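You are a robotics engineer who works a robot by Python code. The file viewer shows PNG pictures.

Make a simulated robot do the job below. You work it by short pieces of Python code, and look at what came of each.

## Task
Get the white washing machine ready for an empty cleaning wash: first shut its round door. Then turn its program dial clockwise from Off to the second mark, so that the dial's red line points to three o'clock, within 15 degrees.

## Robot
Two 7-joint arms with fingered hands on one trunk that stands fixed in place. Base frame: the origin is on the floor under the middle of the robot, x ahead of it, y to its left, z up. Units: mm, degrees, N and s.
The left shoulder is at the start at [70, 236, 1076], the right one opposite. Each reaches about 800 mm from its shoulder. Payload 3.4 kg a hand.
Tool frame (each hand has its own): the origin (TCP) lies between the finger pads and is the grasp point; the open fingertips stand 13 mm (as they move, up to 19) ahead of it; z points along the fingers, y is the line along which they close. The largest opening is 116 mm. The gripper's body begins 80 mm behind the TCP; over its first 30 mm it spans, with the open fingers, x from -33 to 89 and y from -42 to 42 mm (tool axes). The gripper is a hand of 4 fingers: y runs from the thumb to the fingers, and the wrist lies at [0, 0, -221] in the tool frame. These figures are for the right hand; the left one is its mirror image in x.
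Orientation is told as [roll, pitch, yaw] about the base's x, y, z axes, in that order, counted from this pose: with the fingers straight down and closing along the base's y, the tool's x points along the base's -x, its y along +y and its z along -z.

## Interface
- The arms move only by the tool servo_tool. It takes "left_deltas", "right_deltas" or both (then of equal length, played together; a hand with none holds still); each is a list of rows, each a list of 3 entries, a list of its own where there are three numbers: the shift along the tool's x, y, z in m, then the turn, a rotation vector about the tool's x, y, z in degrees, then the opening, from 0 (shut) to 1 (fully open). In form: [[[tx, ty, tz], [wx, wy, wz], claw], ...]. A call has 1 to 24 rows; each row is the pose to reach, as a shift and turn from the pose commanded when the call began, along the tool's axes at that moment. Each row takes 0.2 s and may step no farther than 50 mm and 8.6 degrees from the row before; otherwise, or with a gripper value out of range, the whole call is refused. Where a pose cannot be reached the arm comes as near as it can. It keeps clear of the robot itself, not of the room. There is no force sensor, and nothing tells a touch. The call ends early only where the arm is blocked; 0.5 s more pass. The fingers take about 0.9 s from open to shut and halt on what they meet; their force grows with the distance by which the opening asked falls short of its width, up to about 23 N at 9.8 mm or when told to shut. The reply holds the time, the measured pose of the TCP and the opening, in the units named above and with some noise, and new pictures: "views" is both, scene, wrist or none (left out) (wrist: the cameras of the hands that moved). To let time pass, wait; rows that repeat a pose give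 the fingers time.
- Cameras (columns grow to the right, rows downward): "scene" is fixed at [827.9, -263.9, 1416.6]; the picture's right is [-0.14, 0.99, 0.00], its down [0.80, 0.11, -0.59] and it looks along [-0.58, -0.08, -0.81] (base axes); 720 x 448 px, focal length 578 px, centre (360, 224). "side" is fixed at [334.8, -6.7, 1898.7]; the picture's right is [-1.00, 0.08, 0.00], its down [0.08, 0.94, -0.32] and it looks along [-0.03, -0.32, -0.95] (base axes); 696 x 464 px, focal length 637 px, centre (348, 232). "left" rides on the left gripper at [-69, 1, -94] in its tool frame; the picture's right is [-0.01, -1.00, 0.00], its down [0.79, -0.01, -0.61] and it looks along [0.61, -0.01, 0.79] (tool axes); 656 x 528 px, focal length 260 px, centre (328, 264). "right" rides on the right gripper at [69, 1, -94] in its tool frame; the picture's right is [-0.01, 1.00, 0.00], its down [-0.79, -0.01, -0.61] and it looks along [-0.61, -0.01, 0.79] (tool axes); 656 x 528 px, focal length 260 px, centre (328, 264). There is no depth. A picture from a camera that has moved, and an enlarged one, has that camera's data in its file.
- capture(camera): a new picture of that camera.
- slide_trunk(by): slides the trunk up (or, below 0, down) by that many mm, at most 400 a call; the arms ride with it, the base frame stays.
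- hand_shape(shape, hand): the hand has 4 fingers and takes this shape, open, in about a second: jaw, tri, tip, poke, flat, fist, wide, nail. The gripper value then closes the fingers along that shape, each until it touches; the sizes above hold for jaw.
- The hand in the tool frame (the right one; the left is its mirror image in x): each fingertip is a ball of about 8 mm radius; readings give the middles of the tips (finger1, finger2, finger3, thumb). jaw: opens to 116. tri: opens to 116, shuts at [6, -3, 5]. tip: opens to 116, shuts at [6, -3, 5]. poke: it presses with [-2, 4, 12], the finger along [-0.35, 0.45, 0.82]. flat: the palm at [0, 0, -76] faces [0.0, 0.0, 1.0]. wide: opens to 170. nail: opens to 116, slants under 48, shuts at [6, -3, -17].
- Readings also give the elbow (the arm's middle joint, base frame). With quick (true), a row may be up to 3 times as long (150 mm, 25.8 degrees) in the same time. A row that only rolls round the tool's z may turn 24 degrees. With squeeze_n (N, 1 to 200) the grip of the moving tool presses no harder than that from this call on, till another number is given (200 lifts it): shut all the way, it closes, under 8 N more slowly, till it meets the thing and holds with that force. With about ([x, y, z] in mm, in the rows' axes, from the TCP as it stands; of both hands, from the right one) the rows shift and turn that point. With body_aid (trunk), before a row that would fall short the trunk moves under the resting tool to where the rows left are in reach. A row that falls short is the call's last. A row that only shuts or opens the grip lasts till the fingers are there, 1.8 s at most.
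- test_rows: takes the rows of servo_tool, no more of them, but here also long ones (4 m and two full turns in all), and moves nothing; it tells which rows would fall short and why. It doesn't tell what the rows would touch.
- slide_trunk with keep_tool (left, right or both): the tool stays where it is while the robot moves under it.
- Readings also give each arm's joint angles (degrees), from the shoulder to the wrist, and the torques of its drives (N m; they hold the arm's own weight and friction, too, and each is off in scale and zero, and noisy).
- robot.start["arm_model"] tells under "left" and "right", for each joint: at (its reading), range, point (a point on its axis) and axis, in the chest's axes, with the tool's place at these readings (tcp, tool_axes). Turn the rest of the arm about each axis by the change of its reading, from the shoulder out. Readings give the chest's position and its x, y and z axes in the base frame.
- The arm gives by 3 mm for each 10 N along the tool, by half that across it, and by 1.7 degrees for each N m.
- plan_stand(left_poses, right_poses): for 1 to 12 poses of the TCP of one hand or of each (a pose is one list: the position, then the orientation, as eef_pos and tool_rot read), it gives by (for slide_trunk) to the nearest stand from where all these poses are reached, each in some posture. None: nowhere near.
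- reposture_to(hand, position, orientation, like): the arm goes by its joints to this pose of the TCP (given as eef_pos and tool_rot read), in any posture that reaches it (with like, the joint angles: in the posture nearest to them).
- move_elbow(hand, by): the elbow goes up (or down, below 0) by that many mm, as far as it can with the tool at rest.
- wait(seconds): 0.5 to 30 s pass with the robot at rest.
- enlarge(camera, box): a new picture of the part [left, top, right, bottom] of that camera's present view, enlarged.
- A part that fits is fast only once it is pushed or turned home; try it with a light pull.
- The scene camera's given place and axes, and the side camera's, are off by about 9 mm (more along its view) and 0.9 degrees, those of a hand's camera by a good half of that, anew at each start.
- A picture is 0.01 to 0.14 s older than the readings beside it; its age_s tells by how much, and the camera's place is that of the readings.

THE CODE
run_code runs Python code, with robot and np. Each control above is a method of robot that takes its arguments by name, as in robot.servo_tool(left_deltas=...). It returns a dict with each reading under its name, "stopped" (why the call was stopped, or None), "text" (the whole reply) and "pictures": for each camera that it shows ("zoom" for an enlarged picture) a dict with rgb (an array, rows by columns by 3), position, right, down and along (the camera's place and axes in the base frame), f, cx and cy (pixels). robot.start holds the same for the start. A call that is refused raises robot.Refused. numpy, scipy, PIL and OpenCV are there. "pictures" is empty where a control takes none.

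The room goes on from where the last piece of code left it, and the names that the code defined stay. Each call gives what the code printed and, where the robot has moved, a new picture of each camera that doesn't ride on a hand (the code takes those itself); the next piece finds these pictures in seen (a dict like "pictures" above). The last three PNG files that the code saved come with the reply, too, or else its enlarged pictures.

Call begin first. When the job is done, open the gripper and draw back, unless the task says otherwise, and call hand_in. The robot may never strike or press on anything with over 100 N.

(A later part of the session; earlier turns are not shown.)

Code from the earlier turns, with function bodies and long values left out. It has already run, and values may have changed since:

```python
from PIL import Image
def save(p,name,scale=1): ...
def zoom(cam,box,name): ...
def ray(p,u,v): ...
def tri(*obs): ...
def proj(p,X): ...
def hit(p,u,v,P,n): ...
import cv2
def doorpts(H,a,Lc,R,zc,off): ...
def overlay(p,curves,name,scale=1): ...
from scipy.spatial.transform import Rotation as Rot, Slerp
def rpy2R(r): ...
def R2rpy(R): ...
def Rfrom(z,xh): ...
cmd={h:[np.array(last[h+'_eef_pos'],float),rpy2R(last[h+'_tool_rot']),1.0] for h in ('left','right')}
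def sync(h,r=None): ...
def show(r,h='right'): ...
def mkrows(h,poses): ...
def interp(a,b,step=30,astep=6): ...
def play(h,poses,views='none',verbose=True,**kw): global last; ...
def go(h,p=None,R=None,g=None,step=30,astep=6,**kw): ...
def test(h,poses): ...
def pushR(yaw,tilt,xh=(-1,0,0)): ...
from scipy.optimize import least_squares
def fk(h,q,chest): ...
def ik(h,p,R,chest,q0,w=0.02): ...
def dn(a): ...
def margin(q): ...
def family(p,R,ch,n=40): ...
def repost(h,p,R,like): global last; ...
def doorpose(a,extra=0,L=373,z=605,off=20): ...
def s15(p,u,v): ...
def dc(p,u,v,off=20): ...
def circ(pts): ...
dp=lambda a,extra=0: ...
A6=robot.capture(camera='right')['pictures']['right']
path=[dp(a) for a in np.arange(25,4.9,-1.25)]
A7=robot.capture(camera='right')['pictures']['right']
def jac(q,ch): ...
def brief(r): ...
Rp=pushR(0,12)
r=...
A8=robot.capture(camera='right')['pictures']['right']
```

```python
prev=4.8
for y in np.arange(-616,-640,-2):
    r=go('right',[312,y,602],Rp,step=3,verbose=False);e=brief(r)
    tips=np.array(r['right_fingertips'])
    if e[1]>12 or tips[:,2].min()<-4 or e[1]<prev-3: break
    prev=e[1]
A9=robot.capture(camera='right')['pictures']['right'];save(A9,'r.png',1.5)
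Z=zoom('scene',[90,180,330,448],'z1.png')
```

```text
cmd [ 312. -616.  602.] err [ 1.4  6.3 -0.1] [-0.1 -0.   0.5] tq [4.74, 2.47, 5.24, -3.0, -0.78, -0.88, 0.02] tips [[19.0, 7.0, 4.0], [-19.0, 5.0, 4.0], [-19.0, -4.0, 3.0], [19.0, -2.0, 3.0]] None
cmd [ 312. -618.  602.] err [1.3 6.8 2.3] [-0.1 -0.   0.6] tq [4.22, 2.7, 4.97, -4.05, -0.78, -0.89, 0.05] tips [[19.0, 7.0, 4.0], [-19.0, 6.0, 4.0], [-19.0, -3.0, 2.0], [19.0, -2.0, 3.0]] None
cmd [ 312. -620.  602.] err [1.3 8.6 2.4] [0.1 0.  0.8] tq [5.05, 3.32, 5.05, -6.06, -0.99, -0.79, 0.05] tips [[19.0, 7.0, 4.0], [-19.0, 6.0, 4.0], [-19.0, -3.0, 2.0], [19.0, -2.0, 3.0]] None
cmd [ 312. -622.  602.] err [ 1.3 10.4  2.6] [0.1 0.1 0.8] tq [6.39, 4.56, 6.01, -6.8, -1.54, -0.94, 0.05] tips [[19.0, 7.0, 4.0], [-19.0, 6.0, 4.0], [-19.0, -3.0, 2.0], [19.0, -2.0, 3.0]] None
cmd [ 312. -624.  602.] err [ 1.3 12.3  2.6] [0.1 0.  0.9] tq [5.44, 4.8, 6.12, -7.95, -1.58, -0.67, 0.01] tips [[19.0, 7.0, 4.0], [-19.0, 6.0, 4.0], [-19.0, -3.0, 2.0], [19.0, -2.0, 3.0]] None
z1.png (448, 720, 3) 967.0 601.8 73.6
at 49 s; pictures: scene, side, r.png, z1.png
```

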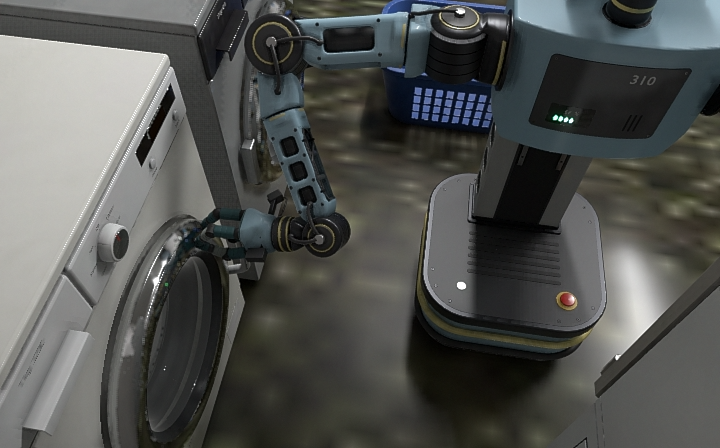

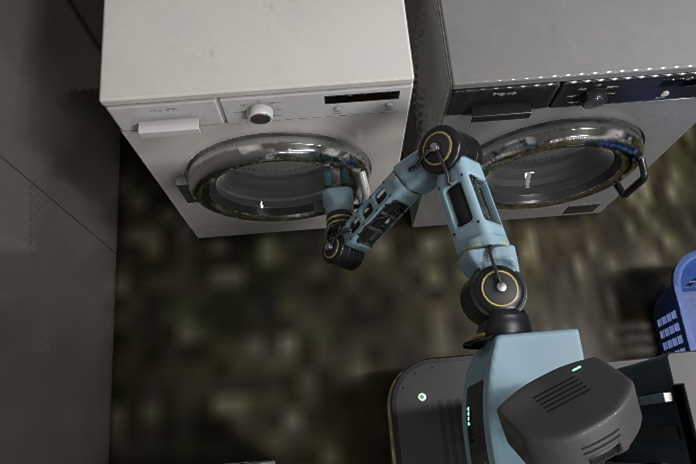

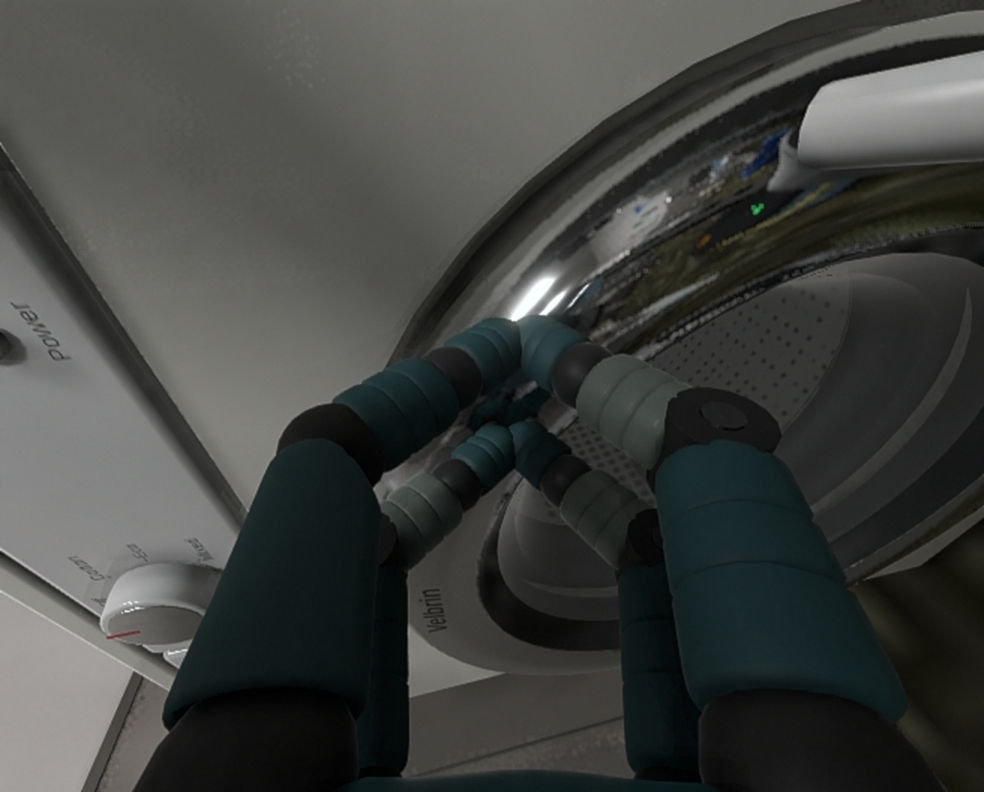

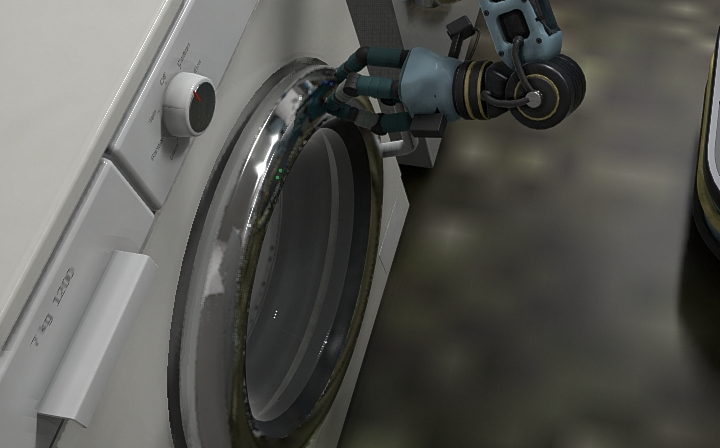

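```python
S_press=zoom('scene',[140,200,260,300],'s1.png')
r=go('right',[312,-600,602],Rp,step=4,verbose=False);brief(r)
S_rel=zoom('scene',[140,200,260,300],'s2.png')
r=go('right',[330,-520,640],pushR(0,30),step=15,verbose=False);brief(r)
B1=robot.capture(camera='right')['pictures']['right'];save(B1,'r.png',1.5)
```

```text
s1.png (448, 720, 3) 2591.6 1076.8 107.5
cmd [ 312. -600.  602.] err [ 0.5 -1.3 -0.6] [-0.1 -0.   0.2] tq [4.81, -0.3, 5.27, 0.98, -0.34, -0.64, 0.02] tips [[19.0, 7.0, 4.0], [-19.0, 5.0, 4.0], [-19.0, -3.0, 4.0], [19.0, -2.0, 3.0]] None
s2.png (448, 720, 3) 2591.6 1076.8 107.5
cmd [ 330. -520.  640.] err [ 1.1 -0.8  0.5] [-0.   0.1  0.2] tq [5.56, -0.57, 6.19, 1.37, -0.53, -0.4, 0.02] tips [[19.0, 7.0, 4.0], [-19.0, 5.0, 4.0], [-19.0, -3.0, 4.0], [19.0, -2.0, 3.0]] None
at 53 s; pictures: scene, side, s1.png, s2.png, r.png
```

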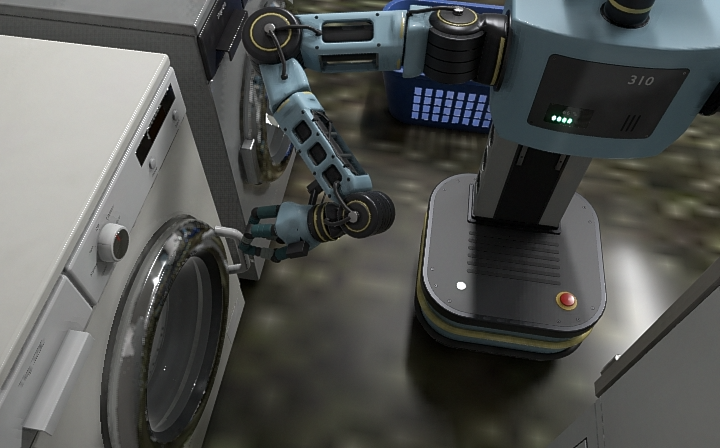

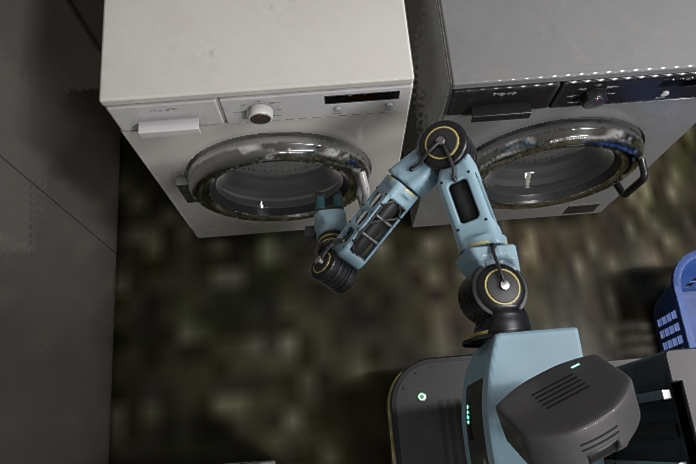

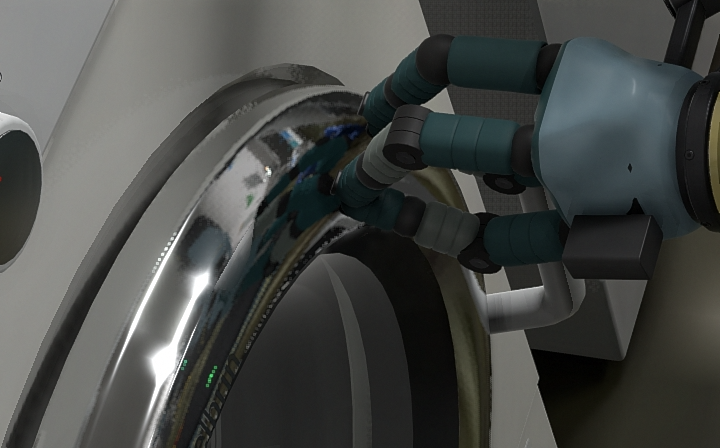

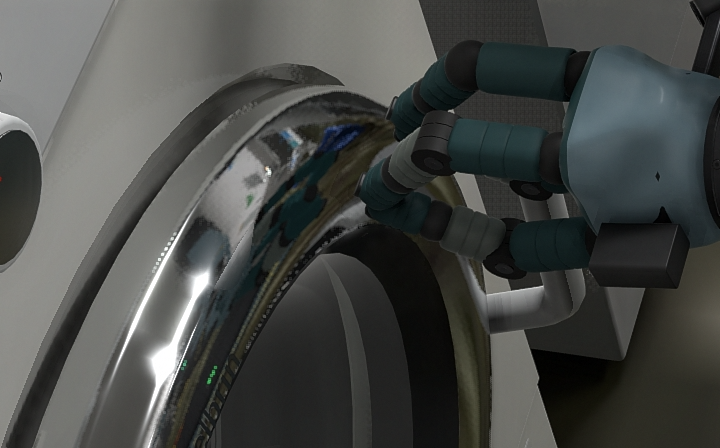

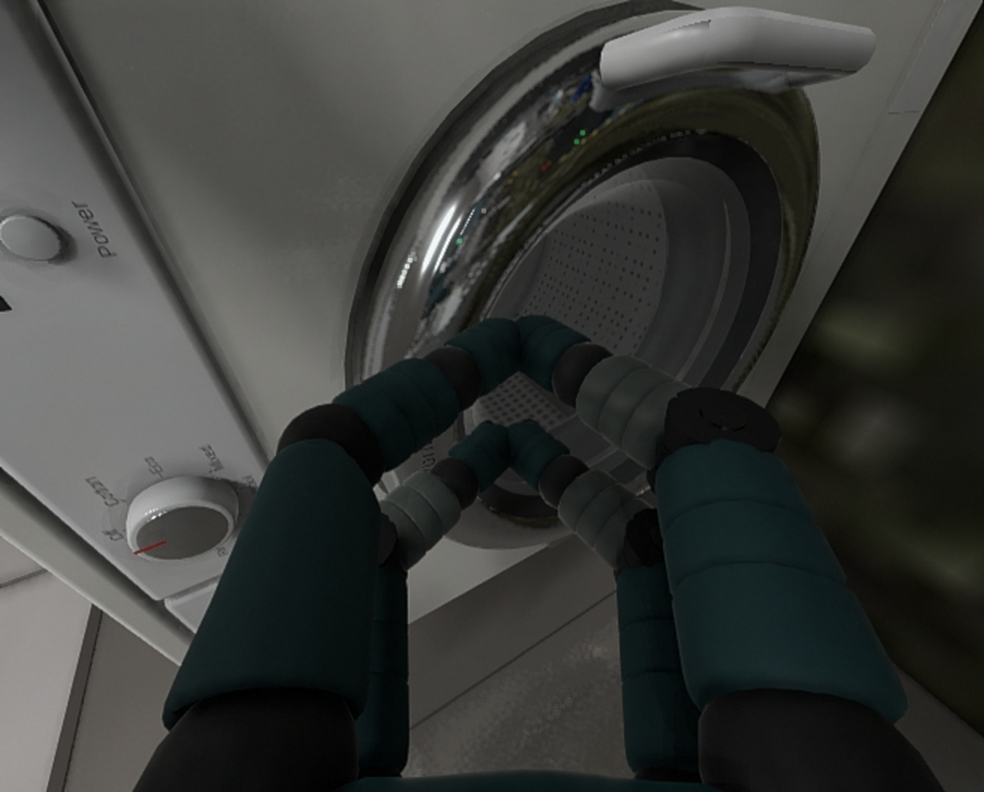

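```python
def topR(tilt,roll=0):
    t=np.radians(tilt);R=Rfrom([0,-np.cos(t),-np.sin(t)],[0,-np.sin(t),np.cos(t)])
    return R@Rot.from_rotvec([0,0,roll],degrees=True).as_matrix()
w1=(np.array([400,-470,780.]),pushR(0,35),0.0)
w2=(np.array([452,-500,880.]),topR(35),1.0)
path=interp(cmd['right'],w1,60,12)+interp(w1,w2,60,15)
r=test('right',path)
```

```text
right hand would fall short: row 1, 2, 3, 4 (row 1: joint 3, 6 at its end (1 is at the shoulder); short by 38.0 mm and 1.0 degrees; another posture of the arm reaches the last pose; with body_aid the robot looks for a place from which the rows are in reach)
right fingertips at the last pose, as now bent (base frame): [[446.0, -514.0, 892.0], [448.0, -492.0, 861.0], [457.0, -491.0, 862.0], [455.0, -513.0, 893.0]]
at 53 s; pictures: scene, side
```

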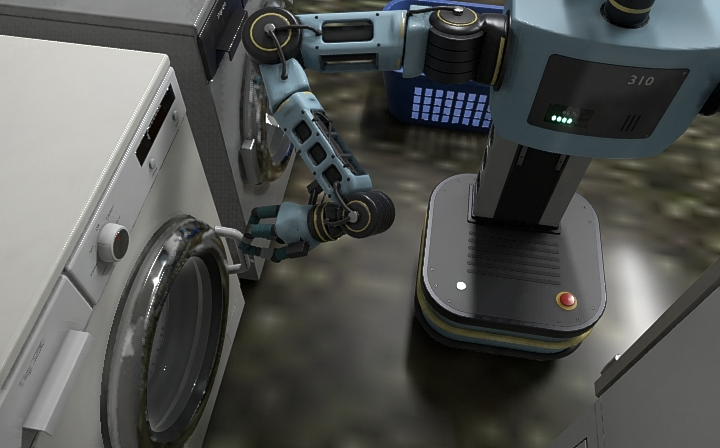

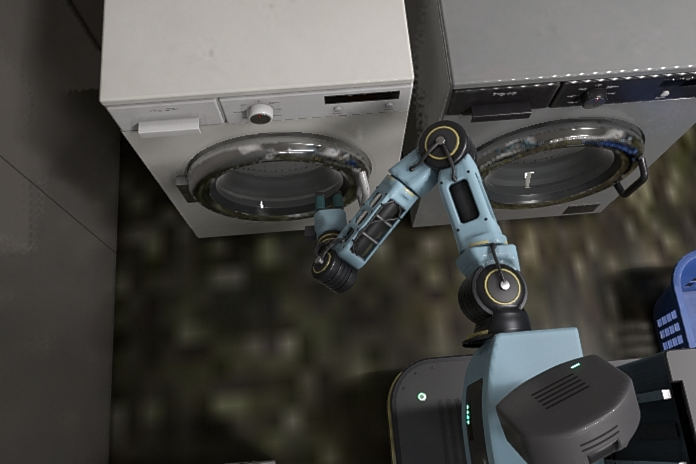

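```python
r=robot.slide_trunk(by=200);last=r;show(r);sync('right');sync('left')
w2=(np.array([452,-540,880.]),topR(38),1.0)
path=interp(cmd['right'],w2,60,15)
r=test('right',path)
ch=np.array(last['chest position'])
for p,R in [([457,-560,800],topR(8)),([457,-645,785],topR(8))]:
    print(np.round(p))
    for q in family(p,R,ch,30): print('   ',q.round(0),fk('right',q,ch)[2][3].round(0),margin(q).min().round(0))
```

```text
t 55.5 stop None pos [332.1, -520.2, 838.0] rot [-60.0, -0.1, 0.3] gap 0.0 
  q [100.4, 88.1, -123.8, 130.1, 31.3, -114.8, -48.7] tq [5.03, -0.77, 5.98, 1.18, -0.37, -0.51, -0.02] elb [105.0, -508.6, 1047.3] chest [0.1, -1.5, 1058.8]
every row is in reach
right fingertips at the last pose, as now bent (base frame): [[445.0, -556.0, 893.0], [447.0, -531.0, 864.0], [456.0, -531.0, 864.0], [454.0, -554.0, 894.0]]
[ 457 -560  800]
    [  96.   47. -144.   85.   41. -104. -125.] [ 269. -423. 1056.] 3.0
    [  86.   53. -127.   85. -151.  108.   48.] [ 248. -441. 1029.] 7.0
    [  79.   56. -118.   85.   23. -110. -136.] [ 238. -447. 1014.] 5.0
    [  74.   57. -110.   85. -161.  111.   41.] [ 231. -450. 1003.] 3.0
    [  68.   58. -102.   85.   14. -112. -142.] [ 223. -452.  992.] 3.0
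    [  34.   53.  -54.   85.  -14. -112. -161.] [ 183. -442.  919.] 3.0
    [  24.   47.  -37.   85.  -27. -109. -169.] [ 170. -425.  888.] 3.0
    [ 14.   5.  14.  85. -78. -78. 167.] [ 163. -266.  803.] 5.0
    [  23.  -14.   35.   85. -101.  -59.  167.] [ 195. -185.  821.] 5.0
    [ 23. -15.  36.  85.  78.  58. -13.] [ 197. -182.  822.] 8.0
    [  91.  -20.  136.   85.  125.  -44. -118.] [ 332. -161. 1043.] 3.0
[ 457 -645  785]
    [  85.   56. -133.   74. -151.   94.   47.] [ 238. -449. 1026.] 13.0
    [  75.   59. -115.   74. -161.   96.   41.] [ 220. -458. 1005.] 3.0
    [  54.   61.  -85.   73.    5.  -98. -148.] [ 197. -462.  971.] 17.0
    [  38.   59.  -60.   73.   -8.  -98. -156.] [ 180. -456.  939.] 16.0
    [ 27.  54. -41.  73. 161.  96.  17.] [ 168. -445.  912.] 3.0
    [ 16.  36.  -9.  73. 135.  87.   2.] [ 156. -393.  852.] 28.0
    [ 18.  14.  19.  73. 108.  70.  -8.] [ 174. -311.  817.] 37.0
    [ 24.   2.  35.  74. -89. -57. 169.] [ 200. -261.  820.] 3.0
    [ 47. -15.  73.  73.  42.  34.   3.] [ 271. -193.  880.] 8.0
    [  56.  -16.   87.   73. -161.  -30. -163.] [ 293. -187.  910.] 3.0
    [  91.    1.  144.   73.  104.  -48. -113.] [ 341. -257. 1042.] 3.0
    [ 91.   1. 144.  74. -76.  48.  67.] [ 341. -257. 1042.] 3.0
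at 56 s; pictures: scene, side
```

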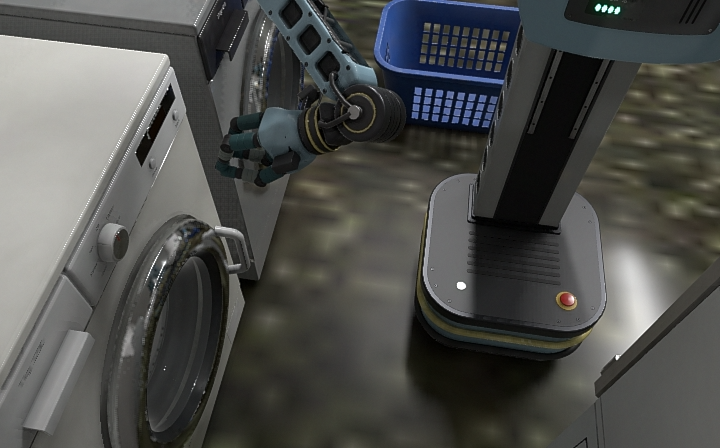

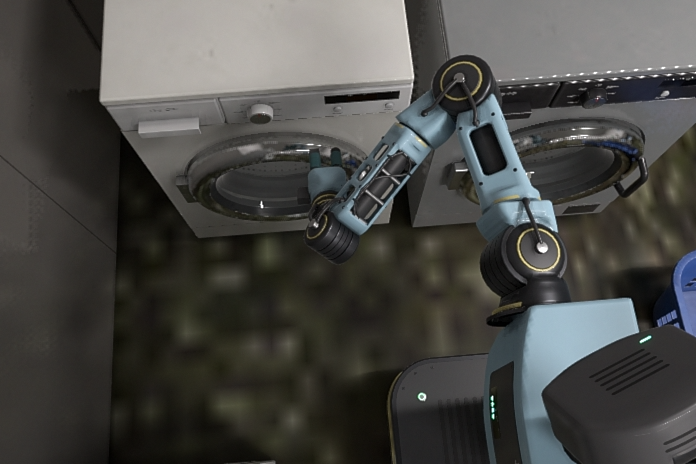

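```python
r=go('right',w2[0],w2[1],1.0,step=15,astep=7)
B2=robot.capture(camera='right')['pictures']['right'];overlay(B2,[],'r.png',1.5)
r=go('right',[452,-590,960],topR(42),1.0,step=15,astep=7)
B3=robot.capture(camera='right')['pictures']['right'];overlay(B3,[],'r2.png',1.5)
Z=zoom('right',[198,150,458,350],'z1.png');B3z=Z;overlay(Z,[],'z1.png',1.5);
```

```text
t 59.6 stop None pos [451.0, -539.1, 881.8] rot [0.2, 52.0, 90.0] gap 115.9 
  q [105.8, 72.0, -116.6, 103.2, 47.3, -104.7, -150.9] tq [8.85, -2.24, 6.86, -0.24, -0.45, -0.31, 0.0] elb [177.9, -487.6, 1085.1] chest [2.0, -0.9, 1064.2]
  err [-1.   0.9  1.8] [ 0.   0.1 -0.2]
t 61.4 stop None pos [450.8, -589.9, 960.6] rot [-0.2, 48.0, 89.7] gap 115.9 
  q [114.0, 77.1, -109.7, 97.0, 48.7, -106.1, -169.1] tq [9.09, -3.45, 6.96, -0.55, -0.56, -0.02, -0.02] elb [155.8, -495.1, 1088.3] chest [1.8, -1.1, 1064.2]
  err [-1.2  0.1  0.6] [-0.  -0.1 -0.2]
z1.png (528, 656, 3) 654.6 328.0 299.3
at 61 s; pictures: scene, side, r.png, r2.png, z1.png
```

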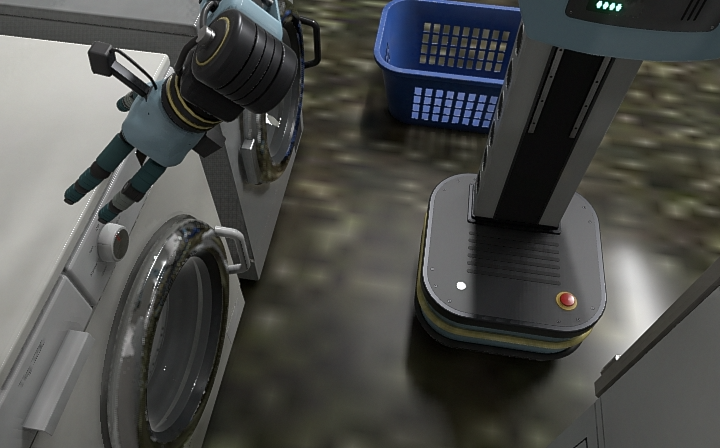

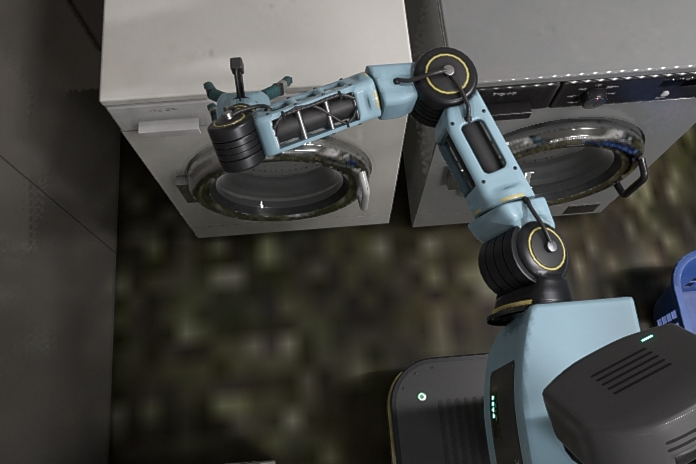

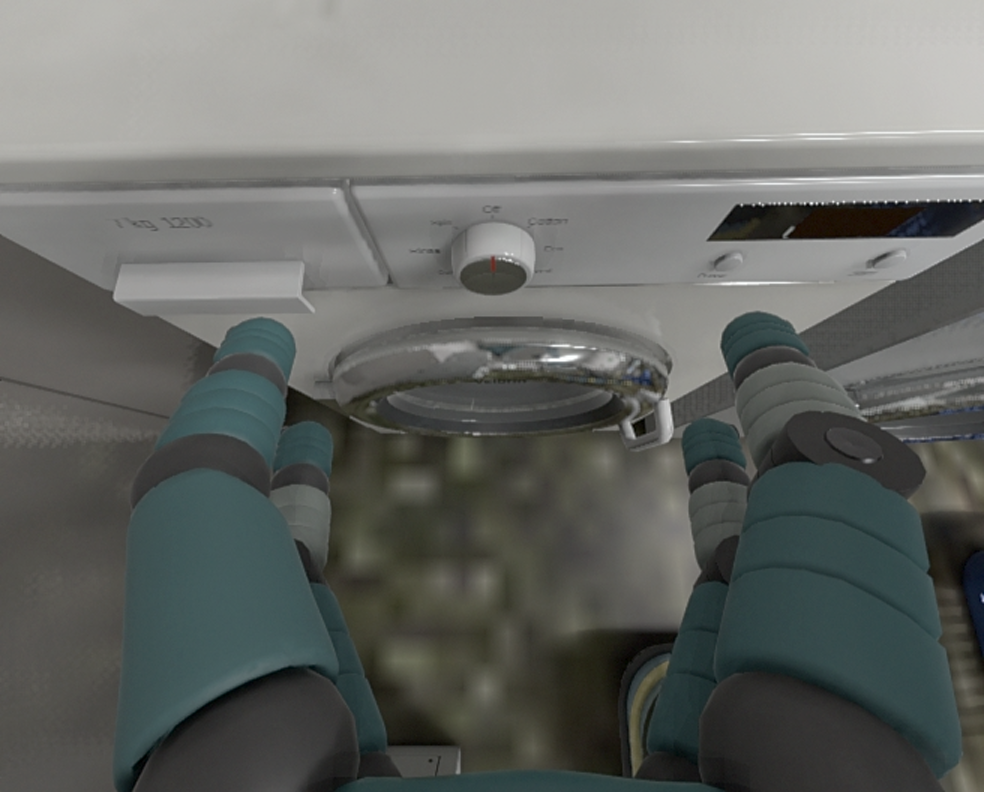

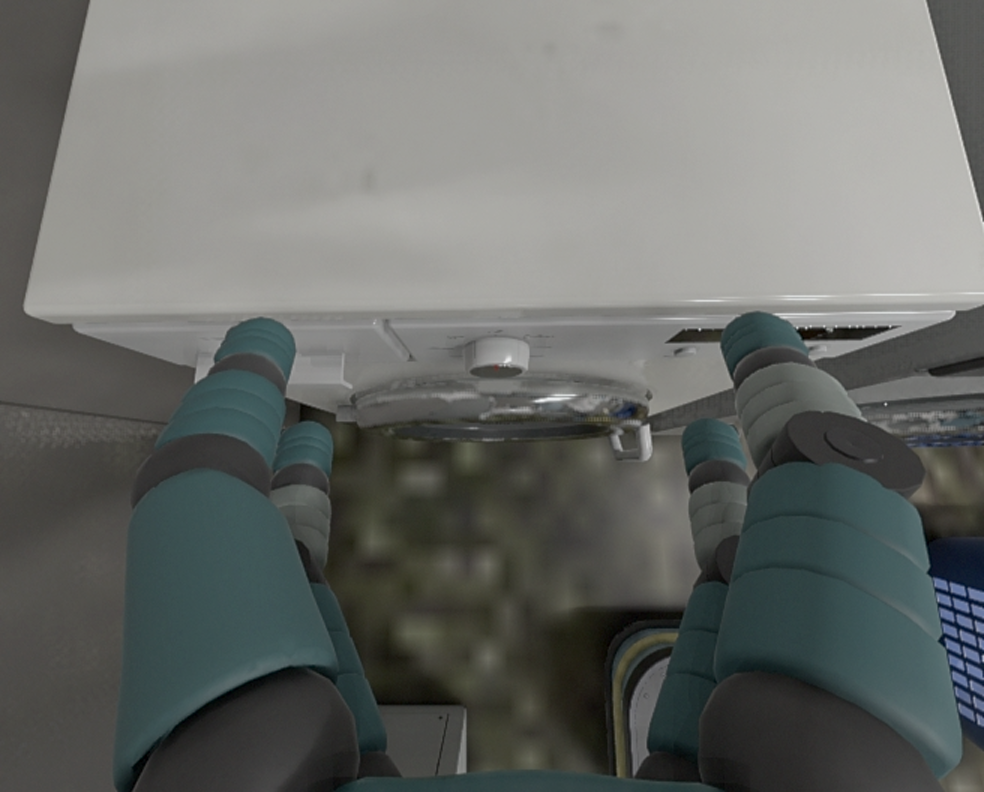

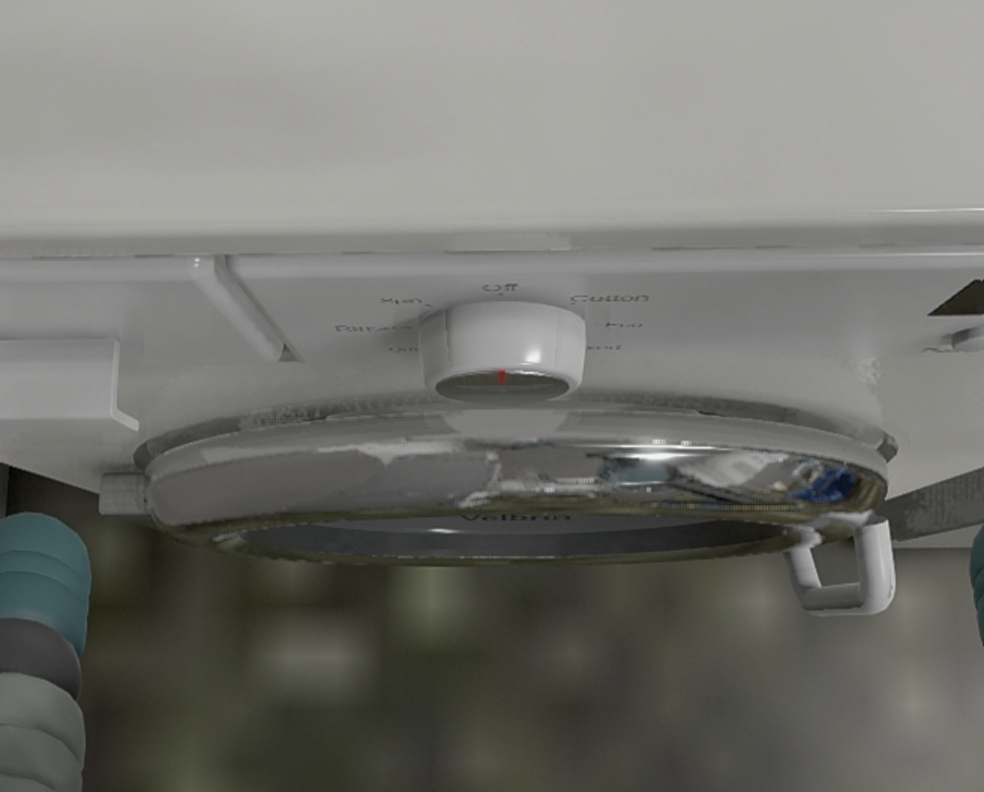

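```python
ZL=zoom('right',[210,240,300,312],'zl.png');ZR=zoom('right',[366,240,456,312],'zr.png')
a=overlay(ZL,[],None);b=overlay(ZR,[],None)
Image.fromarray(np.hstack([a,b])).save('z1.png')
import os;os.remove('zl.png');os.remove('zr.png')
```

```text
zl.png (528, 656, 3) 1891.1 860.1 176.5
zr.png (528, 656, 3) 1891.1 -277.0 176.5
at 61 s; pictures: z1.png
```

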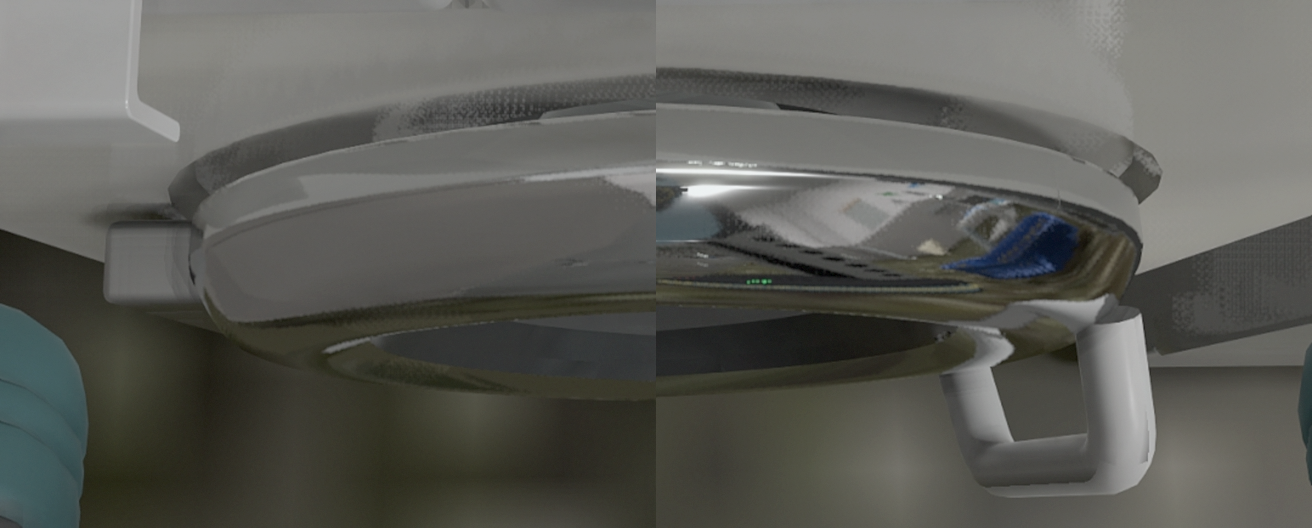

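```python
Zd=zoom('right',[215,200,450,389],'zl.png');os.remove('zl.png')
# rectify to horizontal plane z=520
def rect(p,O,ex,ey,w,h,s):
    u,v=np.meshgrid(np.arange(w),np.arange(h))
    X=np.array(O,float)+(u[...,None]-w/2)/s*np.array(ex)+(v[...,None]-h/2)/s*np.array(ey)
    D=X-p['position'];z=D@p['along']
    mx=(p['cx']+p['f']*(D@p['right'])/z).astype(np.float32);my=(p['cy']+p['f']*(D@p['down'])/z).astype(np.float32)
    return cv2.remap(np.asarray(p['rgb']).astype(np.uint8),mx,my,cv2.INTER_CUBIC)
# left & right zooms
for uv,p in [((168,195),ZL),((192,222),ZL),((201,262),ZL),((1162-656,177),ZR),((1138-656,212),ZR),((1142-656,250),ZR)]:
    print(hit(p,*uv,[0,0,470],[0,0,1]).round(1))
print('top edge',hit(B3,30/1.5,316/1.5,[0,0,850],[0,0,1]),hit(B3,975/1.5,305/1.5,[0,0,850],[0,0,1]))
xc=(hit(ZL,168,195,[0,0,470],[0,0,1])[0]+hit(ZR,1162-656,177,[0,0,470],[0,0,1])[0])/2
a=rect(ZL,[xc+150,-630,470],[-1,0,0],[0,1,0],700,480,4)
b=rect(ZR,[xc-150,-630,470],[1,0,0],[0,1,0],700,480,4)
im=np.hstack([a[:,::-1],b]);im=(255*(im/255.)**0.6).astype(np.uint8)
im[::40,::4]=[255,0,0]
Image.fromarray(im).save('z1.png')
```

```text
zl.png (528, 656, 3) 724.3 315.4 178.9
[ 679.4 -675.   470. ]
[ 671.1 -666.   470. ]
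[ 667.4 -652.9  470. ]
[ 198.5 -676.9  470. ]
[ 207.2 -665.4  470. ]
[ 206.9 -652.9  470. ]
top edge [ 737.99644998 -661.30720678  850.        ] [ 153.97522797 -662.35850949  850.        ]
at 61 s; pictures: z1.png
```

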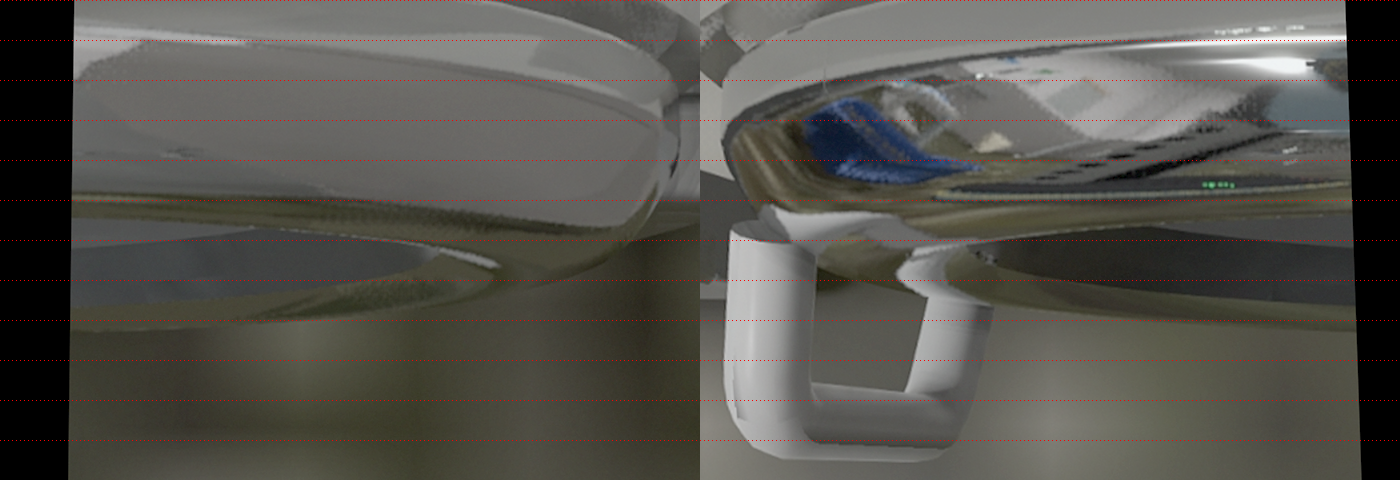

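```python
r=go('right',[452,-555,880],topR(30),1.0,step=20)
r=go('right',[452,-565,800],topR(10),1.0,step=15)
C1=robot.capture(camera='right')['pictures']['right'];overlay(C1,[],'r.png',1.5)
q=proj(C1,[455,-640,782]);print(q)
C1z=zoom('right',[int(q[0]-90),int(q[1]-72),int(q[0]+90),int(q[1]+73)],'z1.png');overlay(C1z,[],'z1.png',1.5);
```

```text
t 62.9 stop None pos [451.6, -555.9, 881.1] rot [0.0, 60.3, 89.6] gap 115.9 
  q [101.4, 70.6, -117.0, 102.1, 39.2, -106.4, -149.0] tq [9.49, -1.09, 6.84, -0.31, -0.49, -0.27, -0.01] elb [185.4, -486.4, 1077.6] chest [2.5, 0.3, 1067.4]
  err [-0.4 -0.9  1.1] [-0.3  0.  -0.4]
t 64.8 stop None pos [451.7, -563.5, 799.7] rot [0.8, 80.1, 90.5] gap 115.9 
  q [86.8, 55.2, -128.0, 87.8, 30.2, -107.7, -131.5] tq [10.5, 0.88, 5.27, -0.16, -0.43, -0.5, -0.03] elb [241.5, -445.7, 1038.8] chest [2.3, 0.6, 1064.6]
  err [-0.3  1.5 -0.3] [-0.1  0.1 -0.3]
[322.50634042 198.76787809]
z1.png (528, 656, 3) 944.8 349.8 502.5
at 65 s; pictures: scene, side, r.png, z1.png
```

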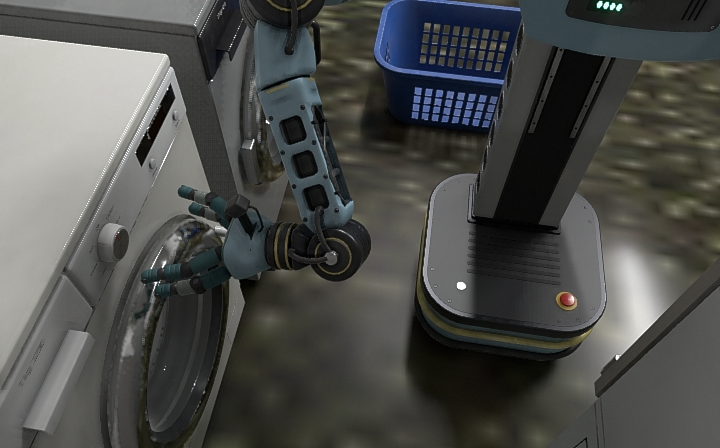

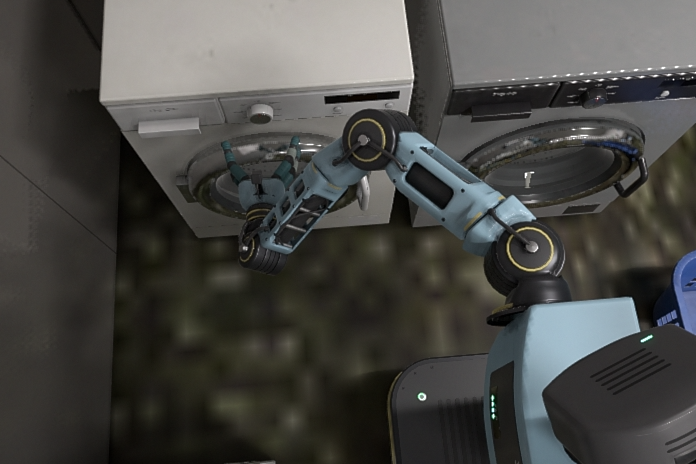

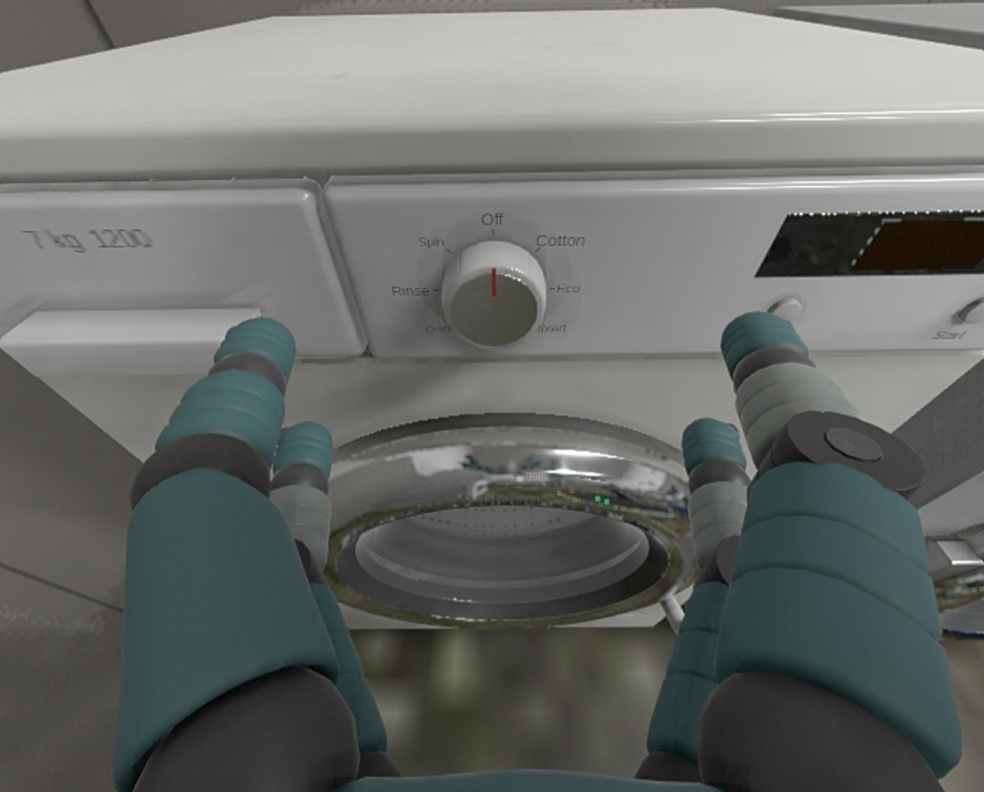

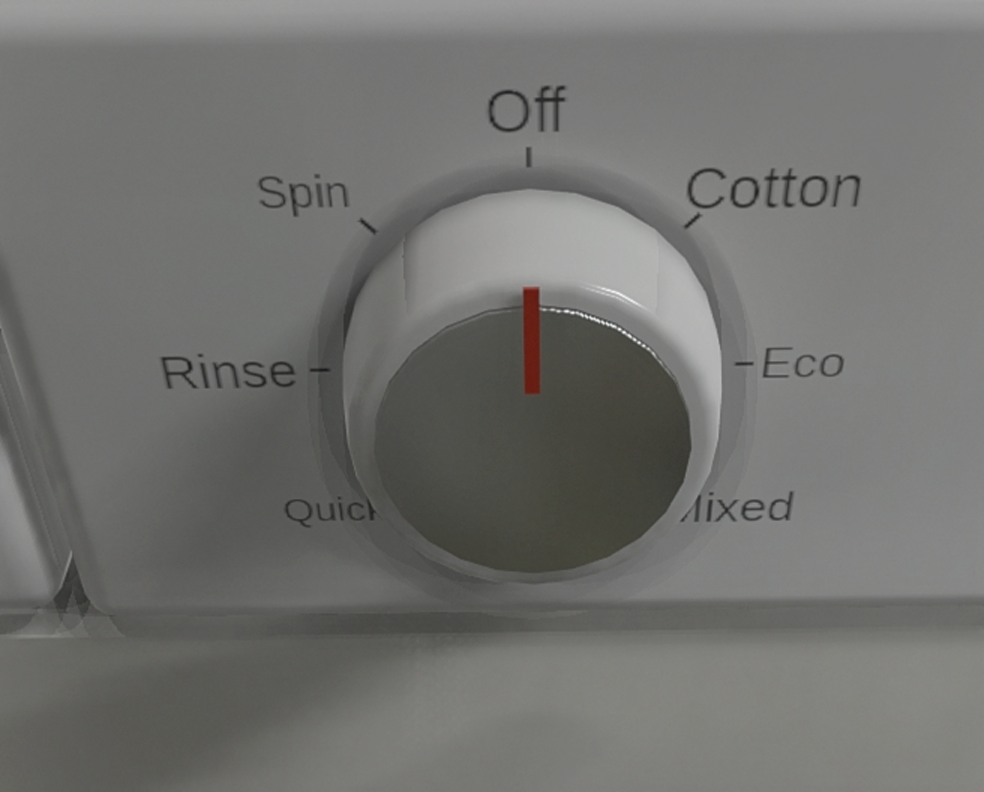

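```python
rt=tri(s15(C1z,531,288),s15(B3z,502,371),s15(B1,135,553),s15(B2,493,256),s15(A9,107,638));print('red top',rt)
rb=tri(s15(C1z,532,393),s15(B3z,502,384),s15(B1,165,543),s15(B2,493,272),s15(A9,140,632));print('red bot',rb)
print('only top views',tri(s15(C1z,531,288),s15(B3z,502,371),s15(B2,493,256)),tri(s15(C1z,532,393),s15(B3z,502,384),s15(B2,493,272)))
print('off',tri(s15(C1z,529,157),s15(B3z,501,294),s15(B2,492,216)))
print('eco',tri(s15(C1z,744,364),s15(B3z,600,324)))
print('rinse',tri(s15(C1z,320,370),s15(B3z,406,327)))
print('panel bottom',tri(s15(C1,367,355),s15(B3z,288,359),s15(B2,388,285)))
print('panel top',tri(s15(C1,327,182),s15(B2,348,184),s15(B3z,222,258)))
for yy in (-636,-640):
    pts=[hit(*s15(C1z,u,v),[0,yy,0],[0,1,0])[[0,2]] for u,v in [(531,307),(420,350),(374,440),(415,530),(530,572),(650,525),(691,440),(650,350)]]
    s=least_squares(lambda c:np.hypot(*(np.array(pts)-c[:2]).T)-c[2],[450,780,20]);print(yy,s.x.round(1),s.fun.round(1))
```

```text
red top (array([ 451.7, -637.9,  797.9]), [1.5, 4.9, 5.0, 3.6, 5.2])
red bot (array([ 451.7, -637.2,  783.6]), [1.6, 5.2, 5.4, 3.1, 5.4])
only top views (array([ 449.3, -641.8,  796.6]), [1.0, 1.4, 0.6]) (array([ 449.3, -641.3,  781.7]), [0.9, 1.4, 0.5])
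off (array([ 449.4, -663.3,  803.2]), [0.9, 1.4, 0.8])
eco (array([ 417.5, -663.8,  771.7]), [1.5, 1.5])
rinse (array([ 479.8, -663. ,  772. ]), [1.0, 1.0])
panel bottom (array([ 528.9, -666.1,  725.2]), [0.5, 1.9, 1.6])
panel top (array([ 524. , -666.7,  824.6]), [1.1, 1.2, 0.3])
-636 [450.2 776.6  20.5] [ 0.  -0.2  0.1  0.1 -0.  -0.2  0.1  0.1]
-640 [450.2 773.7  21. ] [ 0.  -0.2  0.1  0.1 -0.  -0.2  0.1  0.1]
at 65 s; pictures: none, as the robot has not moved
```

```python
w=(np.array([454,-595,774.]),topR(0),0.35)
test('right',interp(cmd['right'],w,30,8)+[(w[0],topR(0,90),0.35),(w[0],topR(0,0),0.35),(np.array([454,-645,774.]),topR(0,0),0.35),(np.array([454,-645,774.]),topR(0,100),0.35)])
r=go('right',w[0],w[1],0.33,step=10,astep=4);print(r['right_fingertips'])
r=go('right',g=0.33,verbose=False);print(r['right_fingertips'])
r=go('right',g=0.6,verbose=False);print(r['right_fingertips'],r['right_finger_gap'])
def capz(X,hw=90):
    r=robot.capture(camera='right');p=r['pictures']['right'];q=proj(p,X);hh=hw*528/656
    z=robot.enlarge(camera='right',box=[int(q[0]-hw),int(q[1]-hh),int(q[0]+hw),int(q[1]+hh)])['pictures']['zoom']
    return p,z
D0,D0z=capz([452,-645,774]);r0=last
r=go('right',R=topR(0,90),astep=8)
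D1,D1z=capz([452,-645,774]);r1=last
overlay(D0z,[],'z1.png',1.5);overlay(D1z,[],'z2.png',1.5);overlay(D1,[],'r.png',1.5);
```

```text
every row is in reach
right fingertips at the last pose, as now bent (base frame): [[446.0, -650.0, 707.0], [483.0, -650.0, 714.0], [460.0, -650.0, 844.0], [423.0, -650.0, 837.0]]
t 66.1 stop None pos [452.2, -593.1, 774.7] rot [44.7, 89.8, 134.2] gap 42.3 
  q [77.8, 48.5, -130.6, 72.8, 27.0, -105.2, -127.6] tq [10.66, 1.22, 3.85, -0.95, -0.5, -0.62, 0.04] elb [259.8, -427.0, 1006.2] chest [2.5, 0.7, 1064.6]
  err [-1.8  1.9  0.7] [ 0.1  0.1 -0.5]
[[19.3, 30.9, 5.1], [-18.7, 28.6, 4.5], [-18.9, -30.0, 4.6], [19.1, -28.7, 5.4]]
[[19.2, 27.8, 4.9], [-18.6, 26.6, 4.9], [-18.9, -28.0, 5.3], [18.8, -26.4, 4.5]]
[[19.1, 43.4, 4.4], [-19.5, 42.3, 5.1], [-18.9, -41.0, 4.8], [19.2, -43.4, 4.8]] 69.5
t 70.3 stop None pos [453.3, -595.6, 776.3] rot [-90.0, 0.3, -0.2] gap 69.5 
  q [66.2, 53.2, -110.4, 73.0, 13.0, -107.8, -45.6] tq [10.28, 3.82, 4.6, -0.41, -0.56, -0.52, -0.03] elb [237.7, -438.4, 980.0] chest [2.5, 0.6, 1064.6]
  err [-0.7 -0.6  2.3] [ 0.   0.3 -0.2]
at 70 s; pictures: scene, side, z1.png, z2.png, r.png
```

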